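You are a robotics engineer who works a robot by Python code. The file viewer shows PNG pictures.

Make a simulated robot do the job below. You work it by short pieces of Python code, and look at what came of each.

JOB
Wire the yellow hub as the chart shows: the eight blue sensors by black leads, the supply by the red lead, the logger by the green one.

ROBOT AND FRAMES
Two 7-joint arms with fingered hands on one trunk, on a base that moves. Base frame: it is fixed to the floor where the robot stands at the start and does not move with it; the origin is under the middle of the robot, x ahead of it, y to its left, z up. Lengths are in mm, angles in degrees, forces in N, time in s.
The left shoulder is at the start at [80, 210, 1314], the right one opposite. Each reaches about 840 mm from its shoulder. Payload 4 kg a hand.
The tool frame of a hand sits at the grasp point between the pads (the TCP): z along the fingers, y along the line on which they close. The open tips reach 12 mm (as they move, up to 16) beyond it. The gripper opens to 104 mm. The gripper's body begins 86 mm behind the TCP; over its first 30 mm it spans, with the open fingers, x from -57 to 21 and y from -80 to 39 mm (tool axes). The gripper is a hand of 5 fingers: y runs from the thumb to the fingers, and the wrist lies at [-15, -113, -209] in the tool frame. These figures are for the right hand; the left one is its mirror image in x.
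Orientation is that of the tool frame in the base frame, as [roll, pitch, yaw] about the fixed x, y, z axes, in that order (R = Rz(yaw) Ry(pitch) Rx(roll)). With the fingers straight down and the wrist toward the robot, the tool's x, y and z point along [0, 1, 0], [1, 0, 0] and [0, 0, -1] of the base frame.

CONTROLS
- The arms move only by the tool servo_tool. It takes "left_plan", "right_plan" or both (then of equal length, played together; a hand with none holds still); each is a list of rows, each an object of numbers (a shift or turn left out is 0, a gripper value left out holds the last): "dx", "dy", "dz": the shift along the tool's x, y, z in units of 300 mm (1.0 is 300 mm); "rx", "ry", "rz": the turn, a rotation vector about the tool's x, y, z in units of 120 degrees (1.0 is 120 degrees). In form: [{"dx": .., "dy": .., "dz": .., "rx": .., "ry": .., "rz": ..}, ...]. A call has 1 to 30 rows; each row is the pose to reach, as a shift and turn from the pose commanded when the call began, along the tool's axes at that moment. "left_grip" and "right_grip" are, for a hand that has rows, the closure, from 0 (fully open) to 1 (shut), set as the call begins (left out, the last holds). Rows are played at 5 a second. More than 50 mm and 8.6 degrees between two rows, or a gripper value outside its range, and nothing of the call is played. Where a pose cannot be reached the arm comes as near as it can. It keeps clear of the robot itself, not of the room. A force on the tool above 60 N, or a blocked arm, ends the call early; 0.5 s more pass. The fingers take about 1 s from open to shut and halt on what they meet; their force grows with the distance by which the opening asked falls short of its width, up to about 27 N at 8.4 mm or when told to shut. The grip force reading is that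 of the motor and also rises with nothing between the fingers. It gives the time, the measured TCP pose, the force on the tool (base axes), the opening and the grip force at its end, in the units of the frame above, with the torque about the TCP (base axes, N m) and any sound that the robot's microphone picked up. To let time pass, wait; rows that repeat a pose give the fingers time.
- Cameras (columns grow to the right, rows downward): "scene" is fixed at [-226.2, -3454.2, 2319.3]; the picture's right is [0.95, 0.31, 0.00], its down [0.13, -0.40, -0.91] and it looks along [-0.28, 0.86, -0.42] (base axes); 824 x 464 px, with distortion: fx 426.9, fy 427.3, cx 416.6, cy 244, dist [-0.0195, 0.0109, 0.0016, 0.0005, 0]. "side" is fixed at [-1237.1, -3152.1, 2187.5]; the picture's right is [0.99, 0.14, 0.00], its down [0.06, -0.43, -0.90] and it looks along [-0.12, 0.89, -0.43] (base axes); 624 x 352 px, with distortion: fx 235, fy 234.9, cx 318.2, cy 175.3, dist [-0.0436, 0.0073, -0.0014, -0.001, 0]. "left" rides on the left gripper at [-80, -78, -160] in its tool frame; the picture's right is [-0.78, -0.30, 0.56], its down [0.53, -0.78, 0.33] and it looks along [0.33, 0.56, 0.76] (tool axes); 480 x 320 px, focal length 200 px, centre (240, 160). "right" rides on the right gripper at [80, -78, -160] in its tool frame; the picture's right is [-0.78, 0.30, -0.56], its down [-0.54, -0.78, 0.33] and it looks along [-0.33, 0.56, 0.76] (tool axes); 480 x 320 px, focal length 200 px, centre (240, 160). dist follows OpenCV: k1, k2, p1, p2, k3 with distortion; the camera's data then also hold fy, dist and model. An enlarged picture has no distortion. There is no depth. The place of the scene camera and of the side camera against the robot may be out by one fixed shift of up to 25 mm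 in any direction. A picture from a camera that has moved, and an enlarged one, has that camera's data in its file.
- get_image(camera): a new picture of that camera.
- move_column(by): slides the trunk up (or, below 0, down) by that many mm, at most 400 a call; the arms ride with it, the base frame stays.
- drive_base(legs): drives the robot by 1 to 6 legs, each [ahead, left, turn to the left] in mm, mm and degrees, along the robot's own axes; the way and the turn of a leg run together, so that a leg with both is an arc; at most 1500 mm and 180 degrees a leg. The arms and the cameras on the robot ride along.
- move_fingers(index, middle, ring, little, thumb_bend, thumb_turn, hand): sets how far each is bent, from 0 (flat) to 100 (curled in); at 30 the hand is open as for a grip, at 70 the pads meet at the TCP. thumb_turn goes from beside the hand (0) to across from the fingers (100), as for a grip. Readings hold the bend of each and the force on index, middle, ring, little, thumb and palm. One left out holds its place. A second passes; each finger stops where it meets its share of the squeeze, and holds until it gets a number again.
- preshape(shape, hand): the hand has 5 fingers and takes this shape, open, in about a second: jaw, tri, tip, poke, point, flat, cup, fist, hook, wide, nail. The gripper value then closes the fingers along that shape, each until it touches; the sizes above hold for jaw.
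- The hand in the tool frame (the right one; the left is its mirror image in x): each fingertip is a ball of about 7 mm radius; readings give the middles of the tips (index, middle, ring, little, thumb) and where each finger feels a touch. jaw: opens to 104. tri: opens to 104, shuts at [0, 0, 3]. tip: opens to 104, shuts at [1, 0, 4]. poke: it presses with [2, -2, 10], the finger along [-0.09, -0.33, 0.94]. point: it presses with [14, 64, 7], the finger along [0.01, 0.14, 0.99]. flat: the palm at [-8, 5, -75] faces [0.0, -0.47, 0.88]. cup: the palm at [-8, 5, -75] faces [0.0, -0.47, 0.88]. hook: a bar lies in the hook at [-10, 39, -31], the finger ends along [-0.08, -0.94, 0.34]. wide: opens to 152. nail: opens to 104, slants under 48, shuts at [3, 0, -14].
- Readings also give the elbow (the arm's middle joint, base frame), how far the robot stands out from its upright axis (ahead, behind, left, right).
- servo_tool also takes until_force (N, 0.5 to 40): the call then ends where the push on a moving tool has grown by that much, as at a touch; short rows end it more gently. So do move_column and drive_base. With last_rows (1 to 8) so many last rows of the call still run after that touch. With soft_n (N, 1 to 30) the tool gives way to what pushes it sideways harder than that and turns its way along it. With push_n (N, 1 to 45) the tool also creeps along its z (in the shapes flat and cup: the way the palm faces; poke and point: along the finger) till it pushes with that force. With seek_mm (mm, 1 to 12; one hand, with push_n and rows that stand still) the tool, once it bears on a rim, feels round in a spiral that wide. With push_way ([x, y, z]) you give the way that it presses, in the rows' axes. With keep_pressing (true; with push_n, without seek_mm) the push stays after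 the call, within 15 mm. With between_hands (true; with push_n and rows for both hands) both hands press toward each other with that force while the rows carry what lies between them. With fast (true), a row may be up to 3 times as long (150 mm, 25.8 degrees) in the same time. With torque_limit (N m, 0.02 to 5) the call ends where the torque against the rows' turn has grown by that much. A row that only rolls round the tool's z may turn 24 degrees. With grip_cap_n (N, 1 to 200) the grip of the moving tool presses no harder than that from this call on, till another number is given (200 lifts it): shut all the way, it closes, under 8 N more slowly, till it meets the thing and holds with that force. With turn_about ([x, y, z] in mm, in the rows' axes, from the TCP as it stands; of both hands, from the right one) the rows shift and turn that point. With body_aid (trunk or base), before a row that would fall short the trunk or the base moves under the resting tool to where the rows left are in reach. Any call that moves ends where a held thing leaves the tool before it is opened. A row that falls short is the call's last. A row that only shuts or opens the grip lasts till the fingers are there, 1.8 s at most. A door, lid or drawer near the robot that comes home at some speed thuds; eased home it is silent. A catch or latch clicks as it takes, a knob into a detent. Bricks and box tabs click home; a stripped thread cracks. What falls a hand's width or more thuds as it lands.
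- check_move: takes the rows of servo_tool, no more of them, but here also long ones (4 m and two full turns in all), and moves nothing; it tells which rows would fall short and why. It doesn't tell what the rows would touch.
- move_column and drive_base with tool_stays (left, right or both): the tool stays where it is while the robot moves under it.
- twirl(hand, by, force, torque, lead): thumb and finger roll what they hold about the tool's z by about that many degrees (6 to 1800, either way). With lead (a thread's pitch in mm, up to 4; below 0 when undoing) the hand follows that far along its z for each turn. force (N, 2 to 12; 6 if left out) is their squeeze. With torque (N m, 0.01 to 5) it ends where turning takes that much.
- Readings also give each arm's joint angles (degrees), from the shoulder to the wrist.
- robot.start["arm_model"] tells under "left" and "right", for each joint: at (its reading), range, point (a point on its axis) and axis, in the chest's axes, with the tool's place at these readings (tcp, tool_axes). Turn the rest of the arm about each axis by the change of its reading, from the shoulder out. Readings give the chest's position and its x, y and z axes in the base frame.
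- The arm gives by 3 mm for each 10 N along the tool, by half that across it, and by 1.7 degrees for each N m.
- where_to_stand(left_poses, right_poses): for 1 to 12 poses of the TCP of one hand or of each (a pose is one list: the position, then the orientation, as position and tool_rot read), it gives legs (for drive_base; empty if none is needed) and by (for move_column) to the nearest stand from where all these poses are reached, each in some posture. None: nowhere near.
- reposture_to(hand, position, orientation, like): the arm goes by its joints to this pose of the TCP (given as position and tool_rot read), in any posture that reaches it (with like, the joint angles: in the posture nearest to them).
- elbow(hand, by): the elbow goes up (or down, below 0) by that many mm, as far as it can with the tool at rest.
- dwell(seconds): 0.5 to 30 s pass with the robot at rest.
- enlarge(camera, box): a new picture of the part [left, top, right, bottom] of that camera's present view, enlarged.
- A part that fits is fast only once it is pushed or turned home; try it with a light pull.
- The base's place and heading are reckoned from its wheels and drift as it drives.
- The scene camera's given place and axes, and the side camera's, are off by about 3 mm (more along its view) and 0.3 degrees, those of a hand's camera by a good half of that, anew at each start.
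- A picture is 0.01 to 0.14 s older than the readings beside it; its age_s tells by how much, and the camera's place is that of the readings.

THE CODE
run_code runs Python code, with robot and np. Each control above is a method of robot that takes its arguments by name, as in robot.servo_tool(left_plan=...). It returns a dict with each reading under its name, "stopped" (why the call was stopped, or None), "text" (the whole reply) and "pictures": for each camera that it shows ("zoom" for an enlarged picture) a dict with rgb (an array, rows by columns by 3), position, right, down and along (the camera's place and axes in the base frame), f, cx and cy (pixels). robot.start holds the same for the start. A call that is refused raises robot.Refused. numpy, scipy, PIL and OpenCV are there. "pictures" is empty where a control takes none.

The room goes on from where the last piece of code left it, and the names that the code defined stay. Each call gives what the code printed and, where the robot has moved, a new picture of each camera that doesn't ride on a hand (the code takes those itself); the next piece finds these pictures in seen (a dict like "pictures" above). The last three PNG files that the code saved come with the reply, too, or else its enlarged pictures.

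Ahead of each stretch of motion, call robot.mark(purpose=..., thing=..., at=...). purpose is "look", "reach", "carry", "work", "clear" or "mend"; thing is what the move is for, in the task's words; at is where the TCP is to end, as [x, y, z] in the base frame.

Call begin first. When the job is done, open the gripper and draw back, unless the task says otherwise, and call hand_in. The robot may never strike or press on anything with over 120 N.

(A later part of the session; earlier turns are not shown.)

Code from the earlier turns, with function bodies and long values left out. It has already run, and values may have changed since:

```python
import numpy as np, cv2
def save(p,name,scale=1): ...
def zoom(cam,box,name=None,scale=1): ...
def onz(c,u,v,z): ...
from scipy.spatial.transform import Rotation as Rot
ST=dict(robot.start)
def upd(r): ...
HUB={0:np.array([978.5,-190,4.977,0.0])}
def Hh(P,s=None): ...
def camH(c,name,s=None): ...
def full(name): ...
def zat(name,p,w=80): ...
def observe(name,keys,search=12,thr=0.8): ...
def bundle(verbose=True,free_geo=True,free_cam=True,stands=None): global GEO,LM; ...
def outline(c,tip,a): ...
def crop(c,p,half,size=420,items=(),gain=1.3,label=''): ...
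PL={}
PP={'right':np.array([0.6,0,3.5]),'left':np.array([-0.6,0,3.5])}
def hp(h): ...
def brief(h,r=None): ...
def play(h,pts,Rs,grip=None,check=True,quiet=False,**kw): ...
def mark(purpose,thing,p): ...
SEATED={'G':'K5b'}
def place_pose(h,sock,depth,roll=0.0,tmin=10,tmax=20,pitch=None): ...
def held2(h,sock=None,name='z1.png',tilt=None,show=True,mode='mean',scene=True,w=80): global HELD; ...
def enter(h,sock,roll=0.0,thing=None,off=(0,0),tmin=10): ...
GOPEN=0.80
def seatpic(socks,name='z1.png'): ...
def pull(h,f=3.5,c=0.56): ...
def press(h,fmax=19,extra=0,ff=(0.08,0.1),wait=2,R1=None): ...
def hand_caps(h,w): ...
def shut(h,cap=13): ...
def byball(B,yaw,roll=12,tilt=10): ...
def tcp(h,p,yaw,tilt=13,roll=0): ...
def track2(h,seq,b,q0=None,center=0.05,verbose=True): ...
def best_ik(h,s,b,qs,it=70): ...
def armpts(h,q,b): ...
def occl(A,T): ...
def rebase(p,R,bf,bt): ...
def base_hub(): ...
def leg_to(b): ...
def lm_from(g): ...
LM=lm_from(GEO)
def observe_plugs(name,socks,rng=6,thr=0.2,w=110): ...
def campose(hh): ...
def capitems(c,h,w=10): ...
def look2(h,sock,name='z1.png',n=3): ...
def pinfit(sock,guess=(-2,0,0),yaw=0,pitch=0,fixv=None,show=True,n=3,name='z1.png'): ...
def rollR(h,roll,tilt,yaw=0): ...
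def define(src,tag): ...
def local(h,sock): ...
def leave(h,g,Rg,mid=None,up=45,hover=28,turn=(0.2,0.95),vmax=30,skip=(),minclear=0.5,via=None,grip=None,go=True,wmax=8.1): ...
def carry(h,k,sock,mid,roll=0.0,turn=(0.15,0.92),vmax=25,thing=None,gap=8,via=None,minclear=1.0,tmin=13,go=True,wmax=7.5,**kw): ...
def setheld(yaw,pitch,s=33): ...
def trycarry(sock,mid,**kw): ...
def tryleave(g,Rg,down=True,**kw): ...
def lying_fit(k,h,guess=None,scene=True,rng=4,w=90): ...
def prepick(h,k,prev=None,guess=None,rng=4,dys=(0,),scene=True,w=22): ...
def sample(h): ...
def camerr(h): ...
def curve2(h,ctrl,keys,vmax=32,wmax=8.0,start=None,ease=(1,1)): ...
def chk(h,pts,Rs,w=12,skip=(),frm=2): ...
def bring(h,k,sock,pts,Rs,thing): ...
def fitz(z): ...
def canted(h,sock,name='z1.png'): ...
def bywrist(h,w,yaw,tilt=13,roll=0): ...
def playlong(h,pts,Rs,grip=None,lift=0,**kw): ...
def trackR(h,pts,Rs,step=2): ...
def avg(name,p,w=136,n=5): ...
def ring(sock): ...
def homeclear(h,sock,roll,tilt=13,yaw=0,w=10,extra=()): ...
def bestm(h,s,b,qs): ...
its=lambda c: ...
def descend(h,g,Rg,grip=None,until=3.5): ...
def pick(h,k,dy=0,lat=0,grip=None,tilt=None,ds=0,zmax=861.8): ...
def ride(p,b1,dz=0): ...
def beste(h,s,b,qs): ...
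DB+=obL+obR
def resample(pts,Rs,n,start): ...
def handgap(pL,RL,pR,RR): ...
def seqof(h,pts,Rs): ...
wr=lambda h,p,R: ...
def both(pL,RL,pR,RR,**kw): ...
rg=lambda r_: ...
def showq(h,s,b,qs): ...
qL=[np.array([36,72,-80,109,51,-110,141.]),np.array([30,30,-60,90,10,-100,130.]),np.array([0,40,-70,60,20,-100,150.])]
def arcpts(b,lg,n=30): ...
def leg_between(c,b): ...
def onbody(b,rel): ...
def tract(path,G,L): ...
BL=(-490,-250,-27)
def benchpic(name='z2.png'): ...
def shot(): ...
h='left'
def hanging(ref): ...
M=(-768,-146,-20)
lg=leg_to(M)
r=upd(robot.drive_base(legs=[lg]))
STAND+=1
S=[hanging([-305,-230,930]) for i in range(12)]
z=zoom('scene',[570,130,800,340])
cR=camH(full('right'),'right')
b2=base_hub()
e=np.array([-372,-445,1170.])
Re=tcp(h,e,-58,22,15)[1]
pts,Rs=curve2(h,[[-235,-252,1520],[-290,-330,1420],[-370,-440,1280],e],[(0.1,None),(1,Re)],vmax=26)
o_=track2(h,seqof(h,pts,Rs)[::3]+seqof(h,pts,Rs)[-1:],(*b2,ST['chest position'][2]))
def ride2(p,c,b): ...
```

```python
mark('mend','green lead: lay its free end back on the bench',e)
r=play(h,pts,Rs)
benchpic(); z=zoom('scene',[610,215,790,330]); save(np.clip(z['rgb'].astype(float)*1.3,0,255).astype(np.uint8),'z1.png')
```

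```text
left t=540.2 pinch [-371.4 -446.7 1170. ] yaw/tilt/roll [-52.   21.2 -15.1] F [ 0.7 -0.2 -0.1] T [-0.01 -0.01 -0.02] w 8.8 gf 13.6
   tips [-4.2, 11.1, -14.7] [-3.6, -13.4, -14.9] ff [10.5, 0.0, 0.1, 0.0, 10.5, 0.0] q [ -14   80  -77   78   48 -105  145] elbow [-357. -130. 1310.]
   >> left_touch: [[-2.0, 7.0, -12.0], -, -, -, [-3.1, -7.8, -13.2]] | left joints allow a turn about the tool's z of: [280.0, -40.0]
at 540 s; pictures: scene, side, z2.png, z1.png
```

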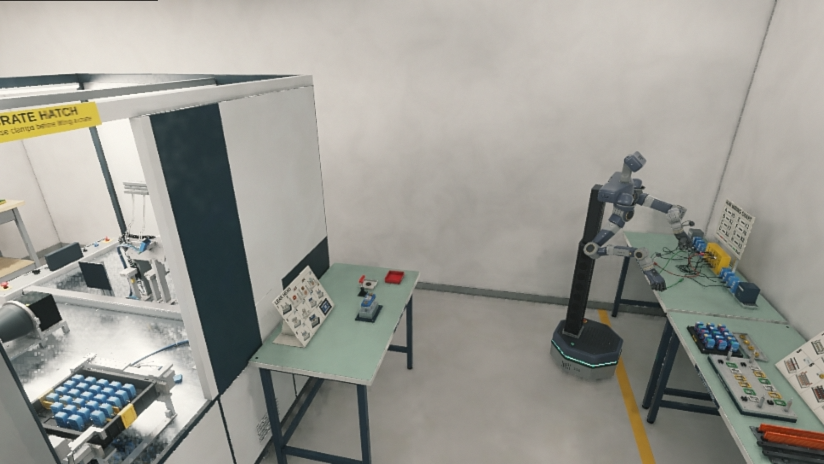

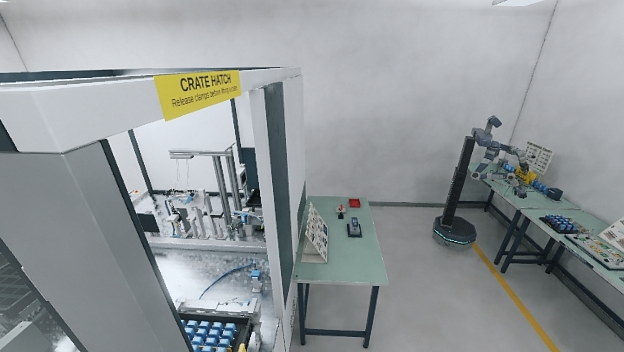

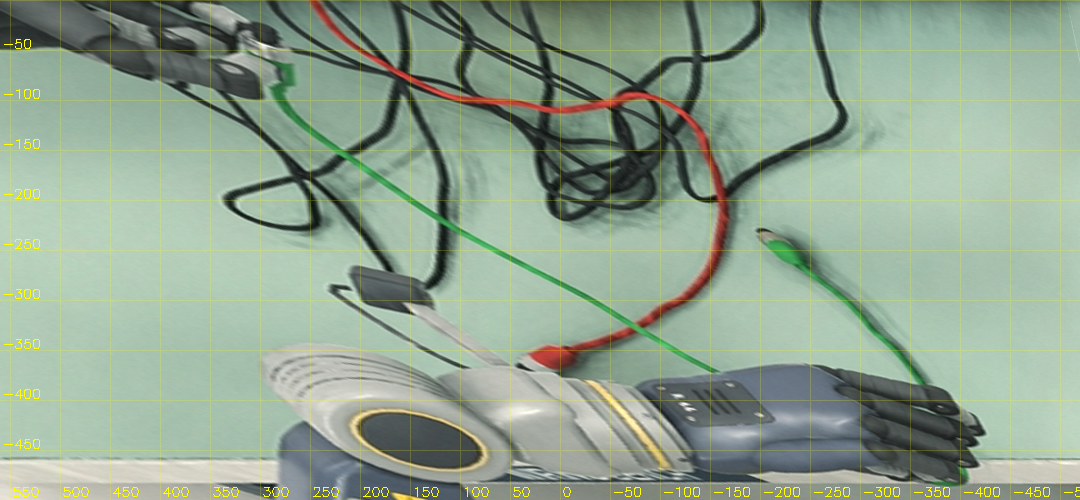

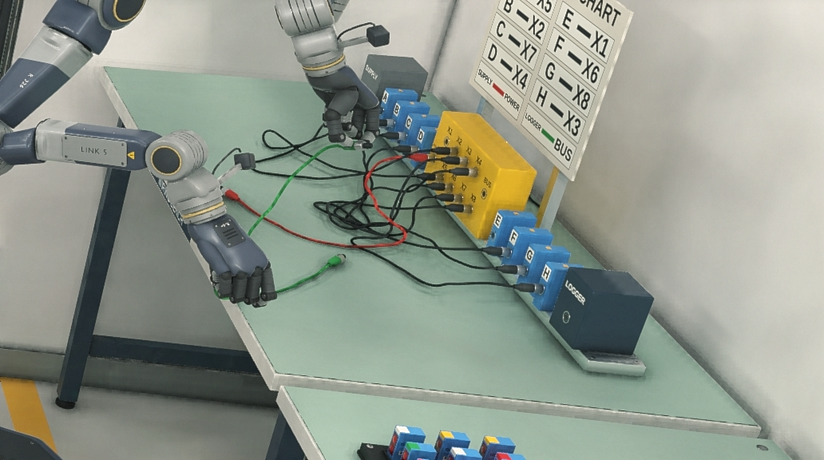

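```python
BL=(-503,-247,-26); lg=leg_to(BL); print(lg)
mark('carry','green lead plug to the logger',LM['LOGGER']+[-22,0,0])
r=upd(robot.drive_base(legs=[lg])); print(r['stopped'],[l for l in r['text'].split('\n') if 'heard' in l or 'bump' in l]); brief('left',r); print(base_hub())
STAND+=1; HUB[STAND]=HUB[STAND-1].copy()
keys=[k_ for k_ in LM if not k_.startswith('p') and k_ not in SEATED]
obL,imL=observe('left',keys,search=14); obR,imR=observe('right',keys,search=14)
save(np.hstack([cv2.resize(full(c_)['rgb'],(720,480)) for c_ in ('left','right')]),'z1.png'); benchpic()
```

```text
[273.0, 12.5, -6.1]
None []
left t=542.9 pinch [-154.  -579.7 1169.2] yaw/tilt/roll [-57.9  21.2 -15.1] F [0.4 0.3 0.5] T [ 0.02 -0.01 -0.02] w 8.8 gf 12.8
   tips [-4.2, 11.1, -14.7] [-3.6, -13.4, -14.9] ff [10.6, 0.0, 0.0, 0.1, 10.5, 0.1] q [ -14   80  -77   78   48 -105  145] elbow [-107. -269. 1311.]
   >> left_touch: [[-3.0, 7.5, -12.3], -, -, -, [-2.9, -7.6, -13.3]]
[-511.24043412 -248.19461803  -26.13192725]
left X1 0.81 [ 7.2 -3.6] | left BUS 0.77 [11.4 -6. ] | left LOGGER 0.35 [-12.2  -5. ] | left E 0.82 [11.  -6.8] | left ledE 0.95 [ 4.8 -2.8] | left ledF 0.94 [ 3.4 -1.4] | left ledG 0.94 [ 3.2 -1.8] | left ledH 0.93 [ 3. -2.] |
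at 543 s; pictures: scene, side, z1.png, z2.png
```

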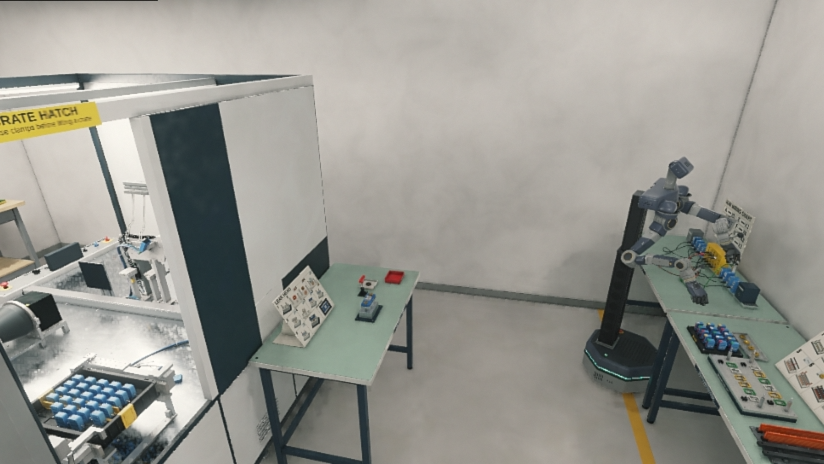

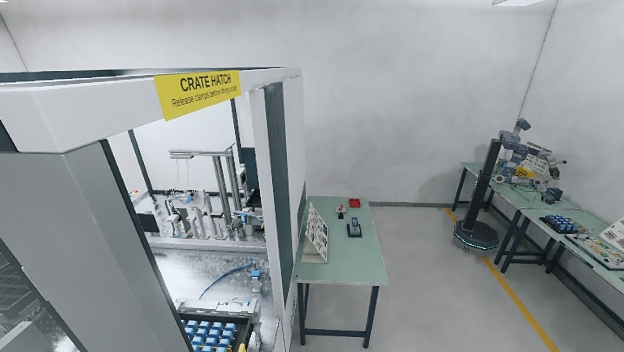

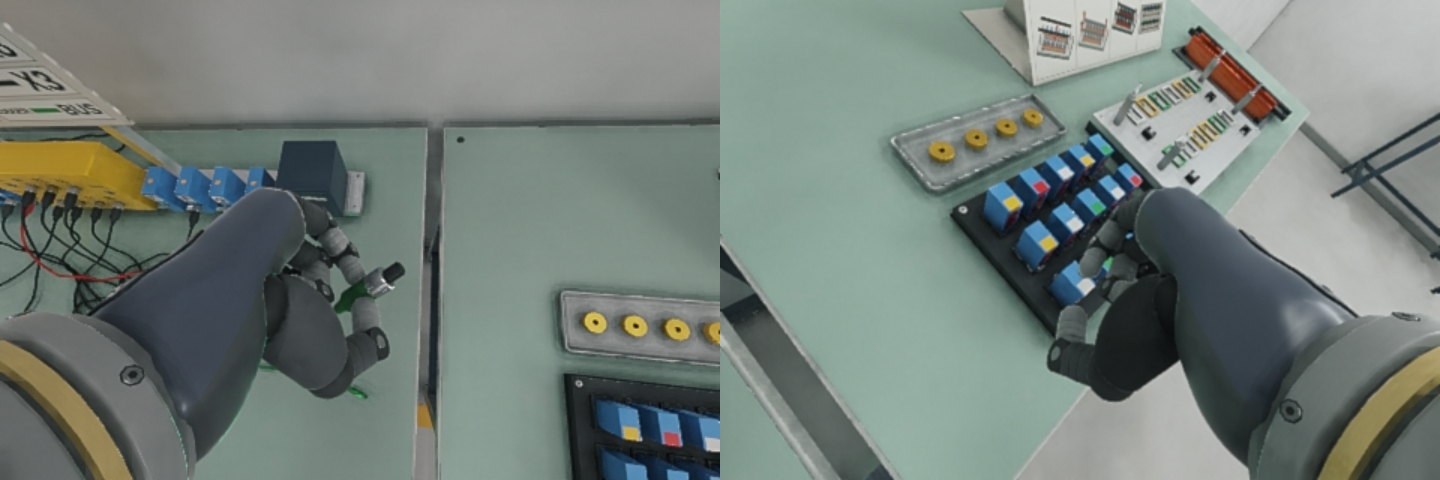

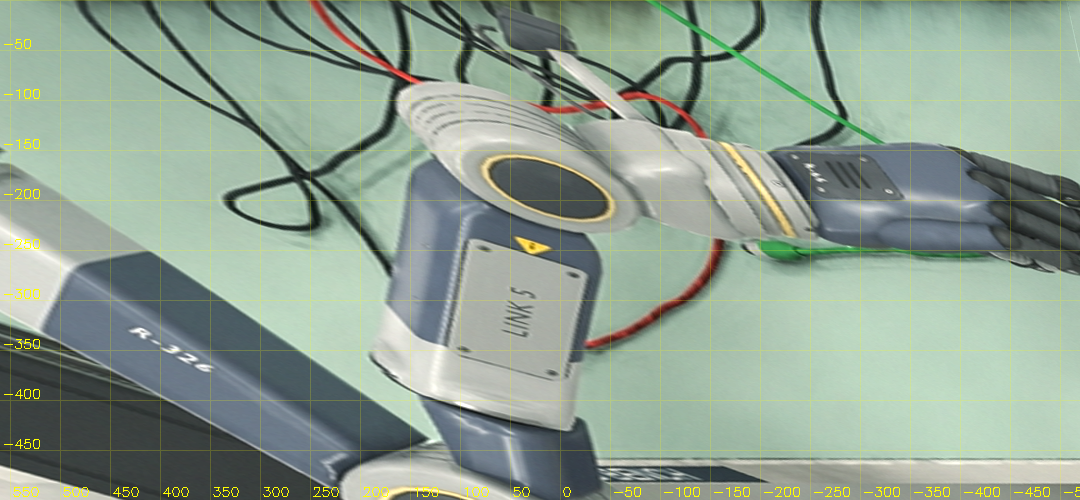

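```python
DB+=[o for o in obL if o['k'].startswith('led') or o['k']=='X1']; bundle(free_geo=False); print(base_hub())
_=observe('left',['X1','BUS','E','ledE','ledF','ledG','ledH'],search=8)
sample('left'); held2('left',scene=False)
for tl in (0,3,6,9,12): print(tl,[homeclear('left','LOGGER',r_,tilt=tl)[0] for r_ in (5,15)])
b3=base_hub()
print({(tl,r_):beste('left',(-10,-450,904,0,tl,r_),(*b3,ST['chest position'][2]),qL)[:2] for tl in (3,8,13) for r_ in (10,20)})
```

```text
n 179 rms 0.18 max 2.08 ledE GEO [ 42.92 904.55 967.46 103.8  919.48 949.41 173.66  61.89 449.48  23.09 949.91  -0.05] sd z 0.0
left [-0.02  0.01 -0.   -0.3  -1.44 -0.13] [0.04 0.03 0.03 0.28 0.29 0.2 ]
right [ 0.13  0.08 -0.05  0.15 -0.82  0.42] [0.04 0.03 0.03 0.35 0.33 0.22]
HUB [ 981.85 -190.29    5.6     0.  ] [0.84 0.59 0.07] last pic noise [(('left', 542.9), [-0.01, 0.08, -0.02, 0.02, 0.05, 0.14])]
[-512.71955371 -243.0230088   -26.20116447]
left X1 0.8 [-3.6  2.6] | left BUS 0.77 [-2.2  1. ] | left E 0.82 [-1.6  0.8] | left ledE 0.94 [-0.6  0.4] | left ledF 0.94 [-0.8  0.2] | left ledG 0.94 [-1. -0.] | left ledH 0.93 [-1.2 -0.2] | 
held: tip [-141.8 -600.2 1179.6] yaw,pitch [-56.7  22.7] good 0.76 grip pt [-1.6  2. ] s 30.6 in-hand yaw,pitch [ 0.7 -1.8]  
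0 [[(-1.7, 'logger', 'knuckles'), (22.6, 'H', 'index base')], [(-1.6, 'logger', 'knuckles'), (20.6, 'H', 'index base')]]
3 [[(1.8, 'logger', 'knuckles'), (23.3, 'H', 'index base')], [(1.9, 'logger', 'knuckles'), (21.3, 'H', 'index base')]]
6 [[(5.2, 'logger', 'index base'), (24.0, 'H', 'index base')], [(5.4, 'logger', 'knuckles'), (22.1, 'H', 'index base')]]
9 [[(8.5, 'logger', 'index base'), (24.8, 'H', 'index base')], [(8.9, 'logger', 'knuckles'), (22.6, 'in H', 'index base')]]
12 [[(10.1, 'logger', 'thumb tip'), (25.5, 'H', 'index base')], [(10.1, 'logger', 'thumb tip'), (22.6, 'in H', 'index base')]]
{(3, 10): (11, 591), (3, 20): (20, 559), (8, 10): (16, 584), (8, 20): (20, 552), (13, 10): (13, 579), (13, 20): (18, 547)}
at 543 s; pictures: z1.png
```

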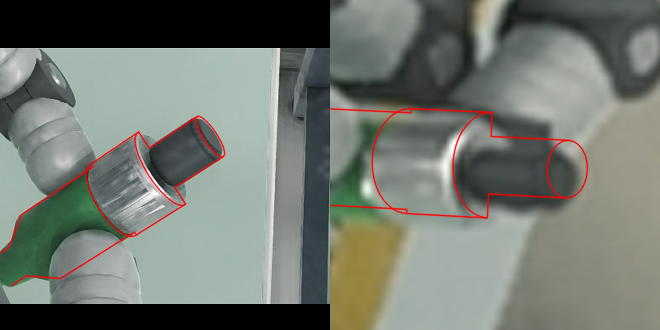

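```python
h='left'; k=CUR='Ga'; setheld(0.5,-2.5,31)
e,Re=place_pose(h,'LOGGER',-10,20,tmin=7)
pts,Rs=curve2(h,[[-185,-580,1030],[-150,-520,930],e+[-35,-5,12],e],[(0.75,Re)],vmax=28)
print(e.round(0)); trackR(h,pts,Rs)
print([round(handgap(a,b_,*hp('right'))) for a,b_ in zip(pts,Rs)][::3])
PL['Gb']=np.array([-250,-215,857.4,90,0.])
bring(h,k,'LOGGER',pts,Rs,'green lead plug to the logger'); benchpic()
```

```text
[ -41. -451.  900.]
[(0, 9), (0, 6), (0, 5), (9, 0), (19, 0), (11, 0), (0, 2), (0, 8), (0, 10), (0, 10)] [-15.  44. -40.  44.  15. -96. 161.]
[188, 152, 134, 173, 242, 302]
17 [(24.1, 'in H', 'index base', 16), (28.2, 'logger', 'knuckles', 16)] every row is in reach
left t=547.1 pinch [ -42.6 -452.6  900.1] yaw/tilt/roll [  1.7   6.7 -20.1] F [ 0.5 -0.  -0.9] T [0.   0.02 0.  ] w 8.8 gf 12.8
   tips [-4.2, 11.1, -14.7] [-3.6, -13.4, -14.9] ff [10.5, 0.0, 0.1, 0.0, 10.4, 0.0] q [-14  45 -42  45  16 -96 161] elbow [-185. -208. 1140.]
   >> left_touch: [[-3.8, 6.3, -11.9], -, -, -, [-2.3, -7.6, -13.4]] | left joints allow a turn about the tool's z of: [360.0, -20.0]
ledH [0.6 1. ] | left H [0.8 1.2] 0.32 | 
local shift [-0.7 -1. ]
held: tip [ -11.4 -453.1  902.1] yaw,pitch [2.3 7.5] good 0.80 grip pt [-0.   2.2] s 31.9 in-hand yaw,pitch [ 0.3 -0.9] scene: +2.8 along the ray (score 0.23) unused tip-socket [-11.4  -3.6  -2.4]
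at 547 s; pictures: scene, side, z1.png, z2.png
```

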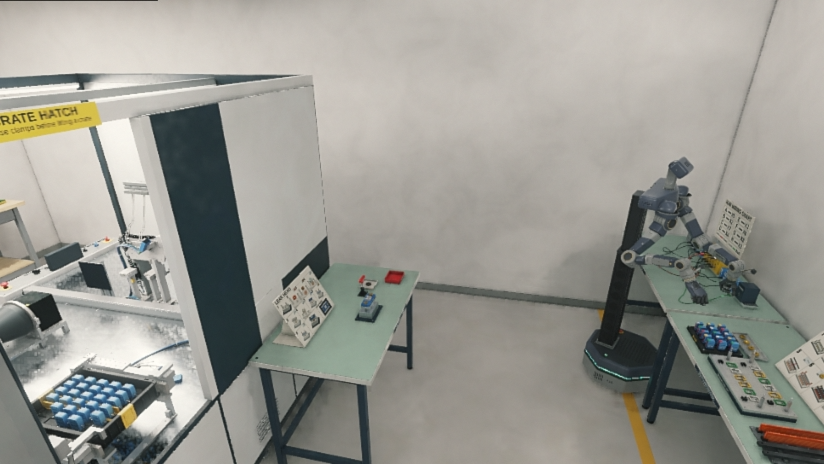

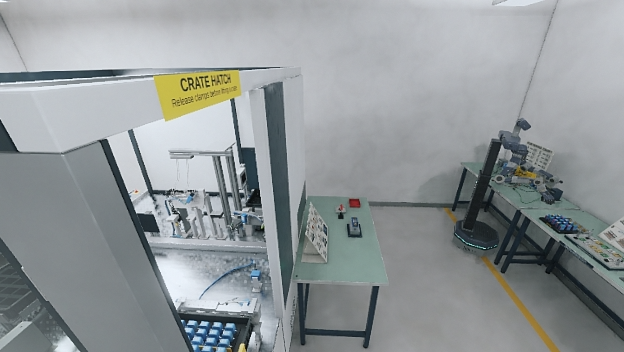

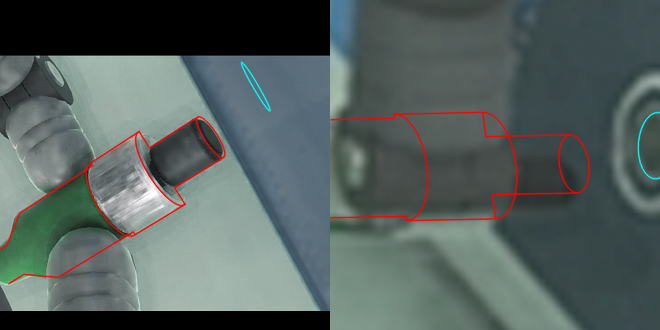

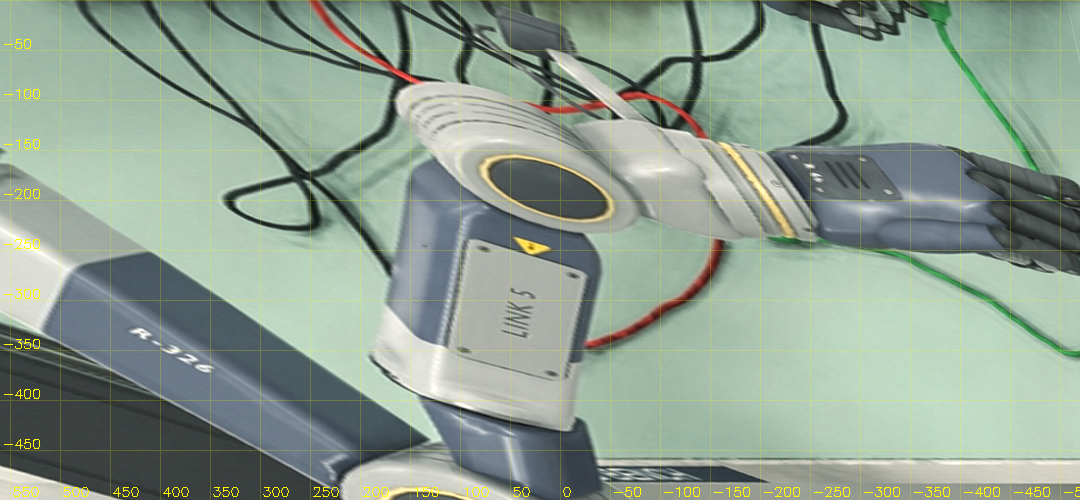

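```python
def closeup(h,sock,name='z1.png',gain=2.4,half=26):
    p,R=hp(h); tip=p+R@(HELD['tip']-PP[h]); a=R@HELD['a']
    zs=[zat('scene',tip,136) for i in range(6)]; cS=camH(zs[0],'scene'); cS['rgb']=np.mean([z['rgb'] for z in zs],0).astype(np.uint8)
    th=np.linspace(0,2*np.pi,30); rg=lambda r_:(LM[sock]+np.c_[0*th,r_*np.cos(th),r_*np.sin(th)],(0,255,255))
    save(np.hstack([crop(cS,tip+[-2,0,0],half,560,gain=gain),crop(cS,tip+[-2,0,0],half,560,outline(cS,tip,a)+[rg(4.8),rg(9)],gain=gain)]),name)
sh=np.array([-0.7,-1.0,0]); held2(h,'LOGGER',shift=sh,fixd=2.8,show=False); closeup(h,'LOGGER',gain=3.0); print(camerr(h))
```

```text
held: tip [ -12.1 -452.8  899.5] yaw,pitch [2.6 5. ] good 0.64 grip pt [0.5 3.3] s 31.0 in-hand yaw,pitch [1.5 1.3] scene: +2.8 along the ray (score 0.23) tip-socket [-12.1  -3.3  -5.1]
[-0.24406033  0.61347908 -1.11488642]
at 547 s; pictures: z1.png
```

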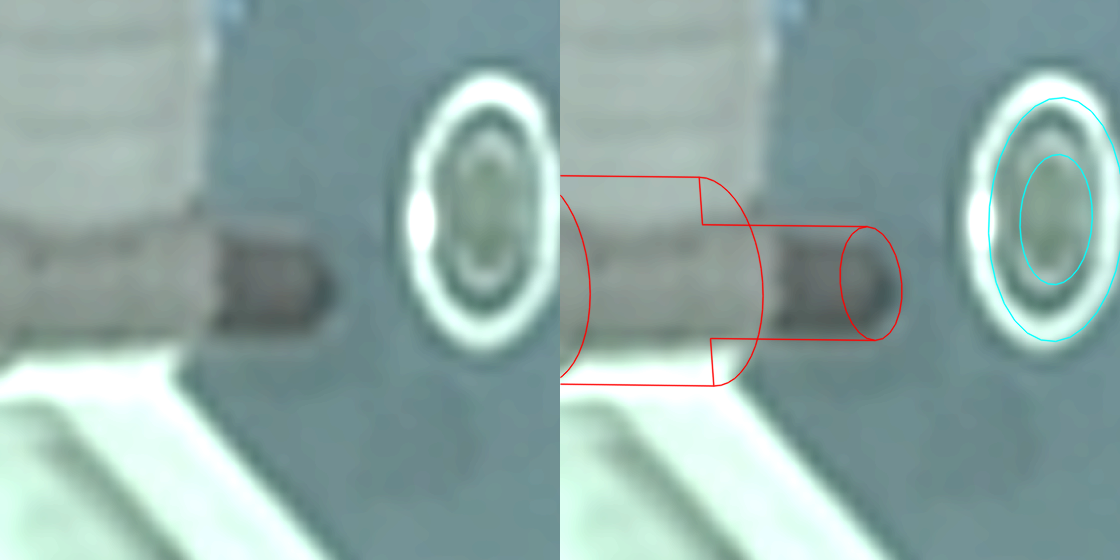

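```python
d=enter(h,'LOGGER',roll=20,tmin=7,off=(0,0.8),thing='green lead plug into the logger')
look2(h,'LOGGER')
x=canted(h,'LOGGER','z2.png')
```

```text
clearance at home [(6.4, 'logger', 'knuckles'), (18.7, 'H', 'index base'), (20.2, 'in H', 'index base')]
left t=549.4 pinch [ -25.  -445.8  909.1] yaw/tilt/roll [  1.2   6.8 -20. ] F [-4.  -1.1 -0.7] T [-0.01 -0.03  0.01] w 8.5 gf 12.7
   tips [-4.2, 11.1, -14.7] [-3.6, -13.4, -14.9] ff [10.6, 0.0, 0.1, 0.0, 9.5, 0.0] q [-12  46 -42  44  16 -96 159] elbow [-178. -202. 1146.]
   >> left_touch: [[-2.7, 5.3, -12.0], -, -, -, [-2.3, -7.8, -12.5]] | left joints allow a turn about the tool's z of: [360.0, -30.0]
depth 5.6 off axis [2.1 0.5]
ledG [1. 1.] | ledH [1.2 1.6] | left H [1.2 1.3] 0.34 | 
local shift [-1.1 -1.3]
depth, dv, yaw, pitch [ 2.8  1.3  0.8 -0.1] 0.2
at 549 s; pictures: scene, side, z1.png, z2.png
```

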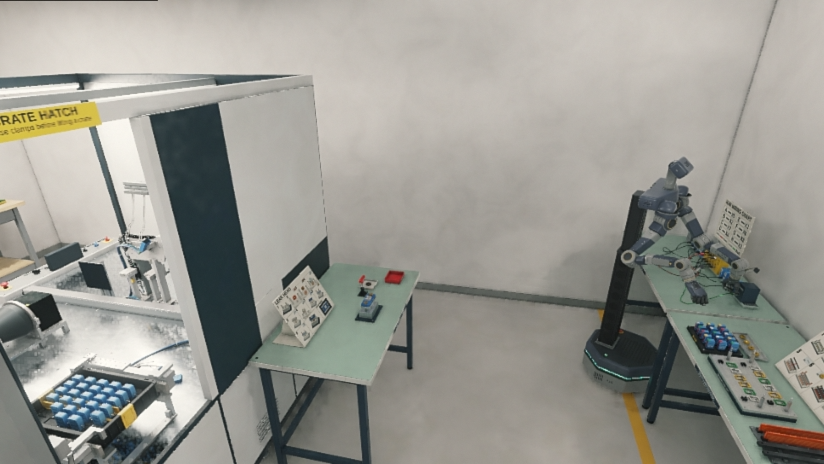

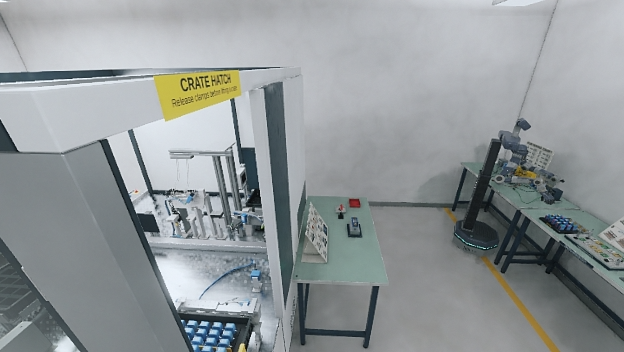

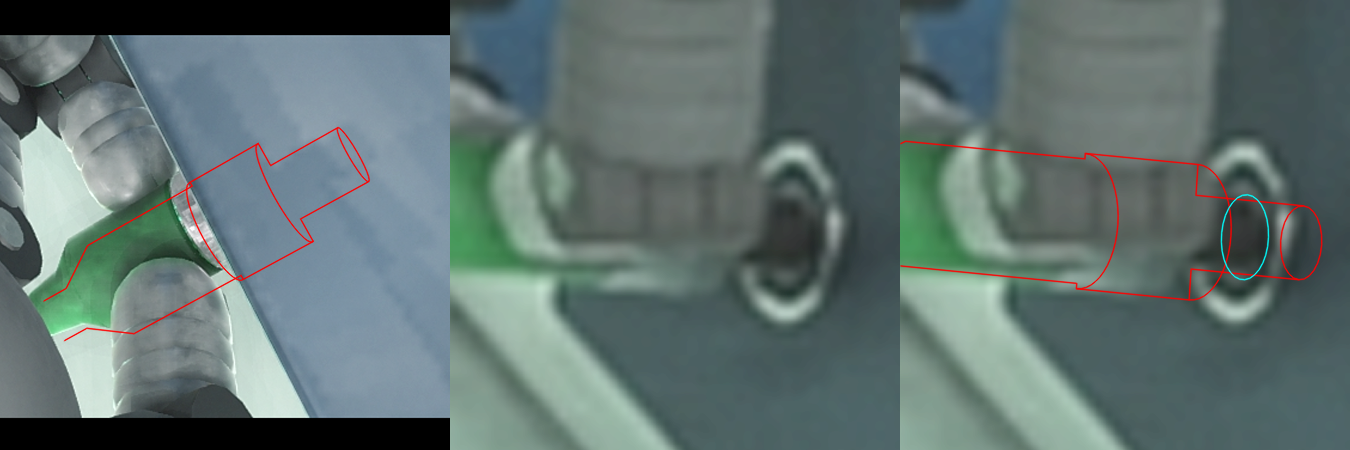

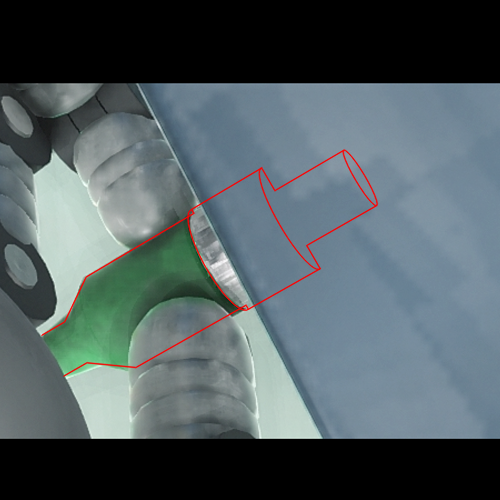

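```python
p0,R0=hp(h)
R1=Rot.from_euler('z',3,degrees=True).as_matrix()@R0
ok=press(h,fmax=19,extra=2,ff=(0.13,0.08),R1=R1)
print(ok)
if ok: f=pull(h)
look2(h,'LOGGER')
```

```text
left t=552.4 pinch [ -15.7 -446.9  907.9] yaw/tilt/roll [  4.4   6.9 -19.6] F [-6.4  2.4  1.1] T [-0.01 -0.09  0.05] w 8.4 gf 26.8
   tips [-4.2, 11.1, -14.7] [-1.7, -12.1, -16.7] ff [26.2, 0.0, 0.0, 0.0, 24.2, 0.1] q [-14  48 -40  40  16 -95 160] elbow [-174. -214. 1153.]
   >> left_touch: [[-1.9, 7.5, -11.1], -, -, -, [-1.3, -7.1, -12.0]] | left joints allow a turn about the tool's z of: [360.0, -30.0] | heard: snap | stopped in row 12 (left hand): the force on the tool changed by as much as was asked; the commanded pose now lies on the row's line, as far along as the tool got
depth 15.0 off axis [ 1.  -0.7]
True
pull: mean force [ 2.8  1.3 -1. ] moved [-1.7 -0.9 -0.4] depth 13.3 []
at 553 s; pictures: scene, side, z1.png
```

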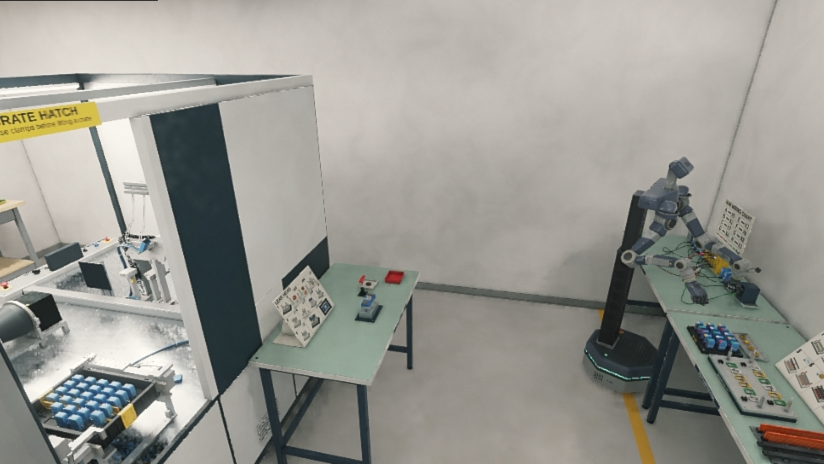

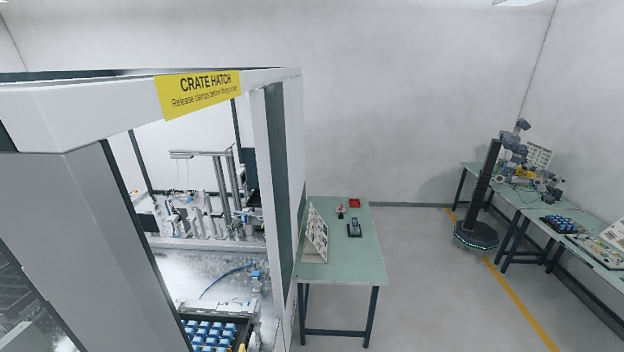

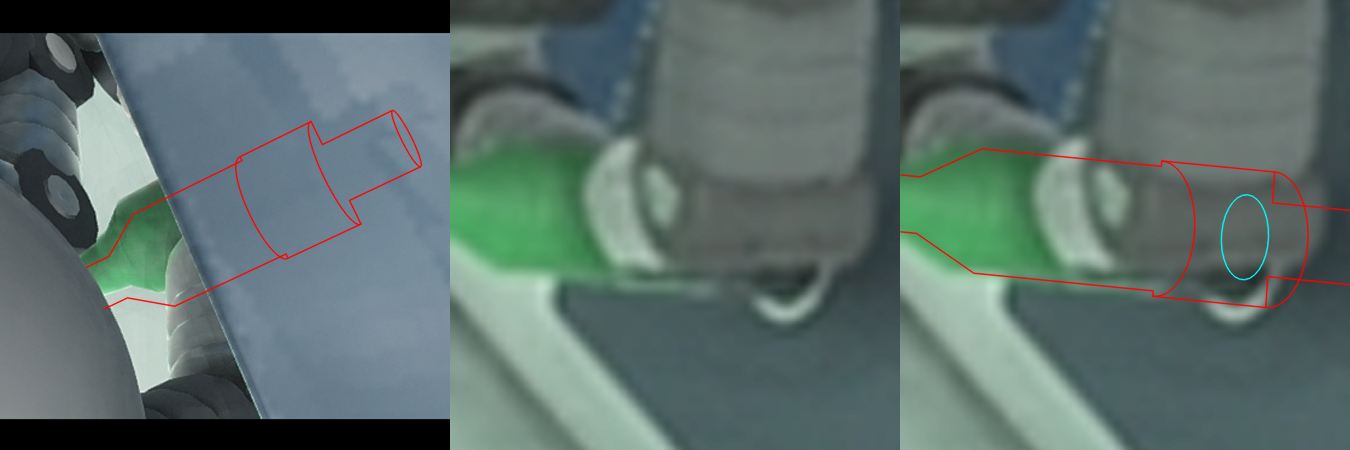

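```python
SEATED['LOGGER']='Ga'
b3=base_hub(); BC=(-485,80,0); zc=ST['chest position'][2]
p0,R0=hp('left'); e=np.r_[onbody(b3,(370,200)),1045.]; Re=tcp('left',e,b3[2]-68,13,8)[1]
pts,Rs=curve2('left',[p0-R0[:,2]*75+[-12,0,0],[-100,-380,1040],e],[(0.2,None),(1,Re)],vmax=32)
print(e.round(0),chk('left',pts,Rs,w=22,skip=('in LOGGER',)))
o_=track2('left',seqof('left',pts,Rs)[::3]+seqof('left',pts,Rs)[-1:],(*b3,zc)); print('at the middle stand: hand',ride2(e,b3,BC).round(0),'elbow',ride2(o_[-1][3],b3,BC).round(0))
pr=ride2(hp('right')[0],b3,BC); print(pr.round(0))
track2('right',[(*pr,52,13,0),(-200,-270,980,65,13,0),(-245,-212,886,75,13,0),(-245,-212,857,75,13,0),(-235,-200,960,60,13,5),(-130,-130,1020,20,13,25),(-60,-108,980,0,13,37),(-12,-104,949,0,13,37)],(*BC,zc));
```

```text
[ -92. -227. 1045.] (18, [(30.2, 'logger', 'thumb tip', 2), (35.2, 'H', 'index mid', 2)], 'every row is in reach')
   [ -20. -445.  915.    2.    8.   20.] err 0.0 margin 11 wrist 540 [-13.  46. -39.  44.  15. -98. 161.] elbow [-178. -210. 1145.]
   [ -53. -408.  980.   -0.    8.   20.] err 0.4 margin 0 wrist 468 [  -8.   38.  -36.   70.    9. -115.  158.] elbow [-195. -177. 1119.]
   [ -81. -349. 1022.  -21.    9.   17.] err 51.7 margin 0 wrist 374 [   3.   28.  -43.   95.   -2. -115.  133.] elbow [-221. -128. 1093.]
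   [ -90. -303. 1036.  -44.   10.   14.] err 18.9 margin 0 wrist 306 [  14.   16.  -46.  111.  -15. -115.  100.] elbow [-274.  -91. 1072.]
   [ -93. -266. 1042.  -67.   11.   11.] err 0.0 margin 11 wrist 251 [  27.    1.  -45.  123.  -19. -103.   63.] elbow [-353.  -76. 1064.]
   [ -93. -234. 1045.  -89.   13.    9.] err 0.0 margin 18 wrist 223 [ 35.  -8. -34. 129.  -7. -91.  27.] elbow [-406.  -89. 1070.]
   [ -92. -227. 1045.  -94.   13.    8.] err 0.0 margin 17 wrist 220 [ 37.  -9. -31. 129.  -1. -90.  19.] elbow [-410.  -93. 1071.]
at the middle stand: hand [-115.  280. 1045.] elbow [-459.  260. 1071.]
[-113. -359. 1017.]
   [-113. -359. 1017.   52.   13.    0.] err 0.0 margin 31 wrist 310 [-55. -34.  83. 110.  33. -64.  24.] elbow [-517. -257. 1119.]
   [-200 -270  980   65   13    0] err 0.0 margin 20 wrist 259 [-20. -45.  47. 121.  40. -49.   7.] elbow [-616. -191. 1163.]
   [-245 -212  886   75   13    0] err 0.0 margin 15 wrist 316 [-15. -51.  27. 109.  45. -27. -10.] elbow [-640. -183. 1190.]
   [-245 -212  857   75   13    0] err 0.0 margin 17 wrist 343 [-16. -49.  26. 103.  47. -23. -13.] elbow [-632. -188. 1180.]
   [-235 -200  960   60   13    5] err 0.0 margin 19 wrist 230 [  9. -45.  19. 127.  23. -51.   7.] elbow [-625.  -86. 1167.]
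   [-130 -130 1020   20   13   25] err 0.0 margin 9 wrist 244 [  20.   -5.  -19.  124.  -10. -106.   72.] elbow [-444. -120. 1067.]
   [ -60 -108  980    0   13   37] err 0.0 margin 13 wrist 328 [  19.    6.  -20.  106.    1. -102.  100.] elbow [-391. -140. 1065.]
   [ -12 -104  949    0   13   37] err 0.0 margin 20 wrist 385 [ 17.  13. -21.  93.   3. -95. 102.] elbow [-356. -150. 1069.]
at 553 s; pictures: scene, side
```

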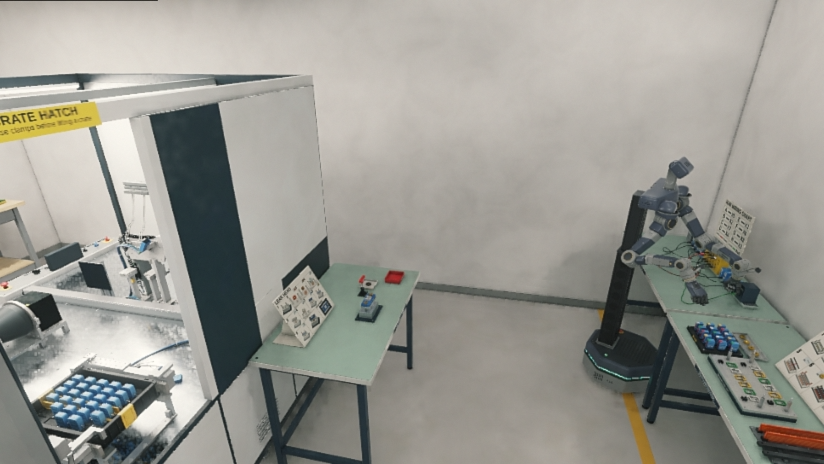

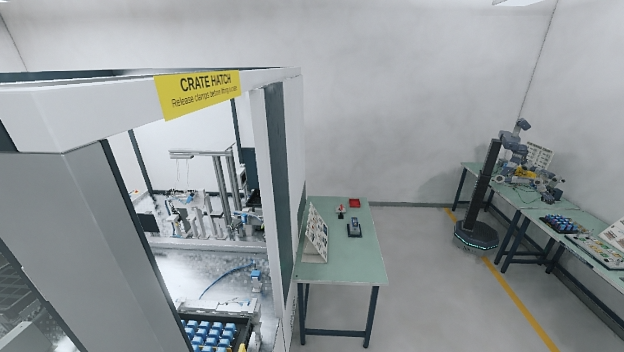

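```python
e=np.r_[onbody(b3,(385,200)),1035.]; Re=tcp('left',e,b3[2]-68,14,10)[1]
pts,Rs=curve2('left',[p0-R0[:,2]*65+[-14,0,0],[-85,-380,1025],e],[(0.12,None),(0.42,tcp('left',e,-25,18,22)[1]),(1,Re)],vmax=32)
c_=chk('left',pts,Rs,w=22,skip=('in LOGGER',)); print(e.round(0),c_); trackR('left',pts,Rs)
if c_[1][0][0]>5:
    mark('clear','green lead plug in the logger',e)
    r=play('left',[p0,p0]+pts,[R0,R0]+Rs,grip=GOPEN)
    print(ST['stands out'],ride2(Hh(ST['left_elbow']),b3,BC).round(0))
    sample('left'); obL,_=observe('left',['BUS','E','ledE','ledF','ledG','ledH','X1'],search=6)
    seatpic(['LOGGER','H'],'z1.png')
    save(cv2.resize(full('left')['rgb'],(960,640)),'z2.png')
```

```text
[ -79. -234. 1035.] (17, [(31.2, 'logger', 'thumb tip', 2), (32.0, 'H', 'index base', 2)], 'every row is in reach')
[(0, 11), (0, 7), (0, 6), (0, 7), (0, 9), (0, 14), (0, 19), (0, 22), (0, 22), (0, 22)] [ 37.  -5. -30. 125.   1. -91.  21.]
left t=557.9 pinch [ -80.2 -233.4 1035.3] yaw/tilt/roll [-91.8  13.9 -10.2] F [-0.1 -0.6  0.3] T [-0.04  0.01  0.  ] w 21.7 gf 0.0
   tips [-3.3, 17.8, -14.0] [-3.1, -18.2, -14.0] ff [0.1, 0.1, 0.0, 0.1, 0.0, 0.0] q [ 74  -9 -63 124  -1 -91  14] elbow [-400. -117. 1070.]
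   >> left joints allow a turn about the tool's z of: [230.0, -30.0]
[446.0, 270.0, 289.0, 517.0] [-440.  243. 1070.]
left BUS 0.02 [-5.6  7. ] | left E 0.29 [-7.  7.] | left ledE 0.72 [ 6.8 -3. ] | left ledF 0.91 [-1.6 -1.2] | left ledG 0.91 [-1.6 -1.4] | left ledH 0.91 [-1.6 -1.4] | left X1 0.43 [-7.  -4.6] |
at 558 s; pictures: scene, side, z1.png, z2.png
```

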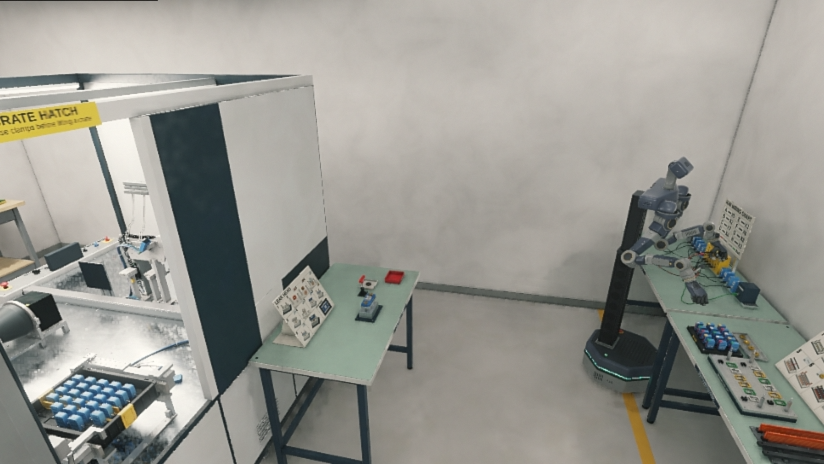

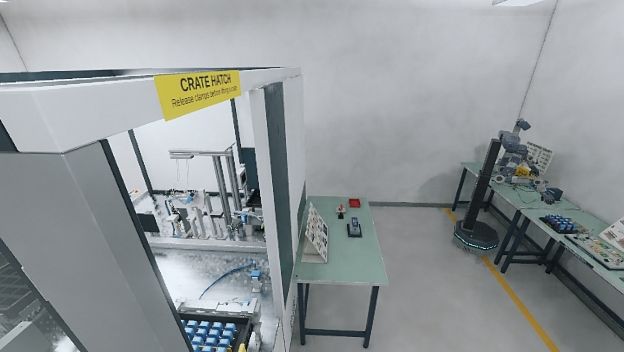

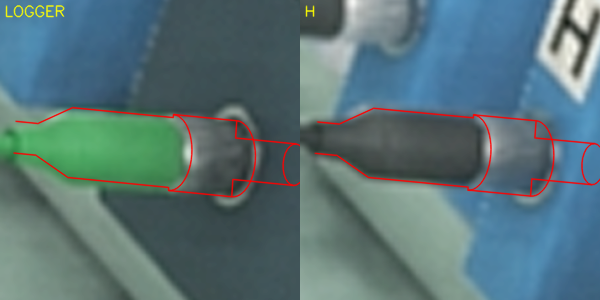

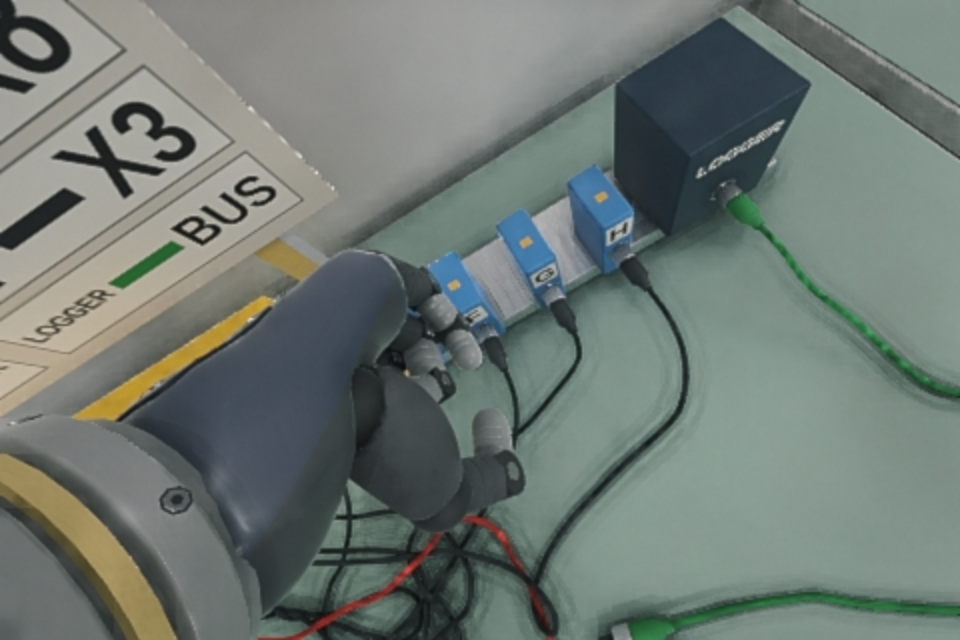

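```python
lg=leg_to(BC); print(lg); relL=Rot.from_euler('z',-b3[2],degrees=True).as_matrix()[:2,:2]@(hp('left')[0][:2]-b3[:2])
print([onbody(q,relL).round(0).tolist() for q in arcpts(base_hub(),lg,6)])
mark('reach','green lead, loose plug',[-245,-212,857])
r=upd(robot.drive_base(legs=[lg])); print(r['stopped'],[l for l in r['text'].split('\n') if 'heard' in l or 'bump' in l]); print(base_hub())
STAND+=1; HUB[STAND]=HUB[STAND-1].copy()
keys=[k_ for k_ in LM if not k_.startswith('p') and k_ not in SEATED]
obL,imL=observe('left',keys,search=14); obR,imR=observe('right',keys,search=14)
save(np.hstack([cv2.resize(full(c_)['rgb'],(720,480)) for c_ in ('left','right')]),'z1.png'); benchpic()
```

```text
[-46.6, 323.7, 26.2]
[[-67.0, -148.0], [-61.0, -62.0], [-61.0, 24.0], [-68.0, 110.0], [-81.0, 196.0], [-101.0, 280.0]]
None []
[-484.43061585   95.63284305    0.39883553]
left X1 0.84 [-13.2  -4.2] | left SUPPLY 0.29 [13. 15.] | left ledD 0.91 [-10.8  -1.6] | left ledC 0.91 [-11.   -1.2] | left ledB 0.91 [-11.   -0.8] | left ledA 0.92 [-11.   -0.6] | 
right E 0.9 [-9.2 -2.4] | right ledE 0.91 [-10.2  -1.4] | right ledF 0.9 [-10.2  -1.8] | right ledG 0.91 [-10.   -2.2] | right ledH 0.91 [-10.2  -2.6] |
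at 561 s; pictures: scene, side, z1.png, z2.png
```

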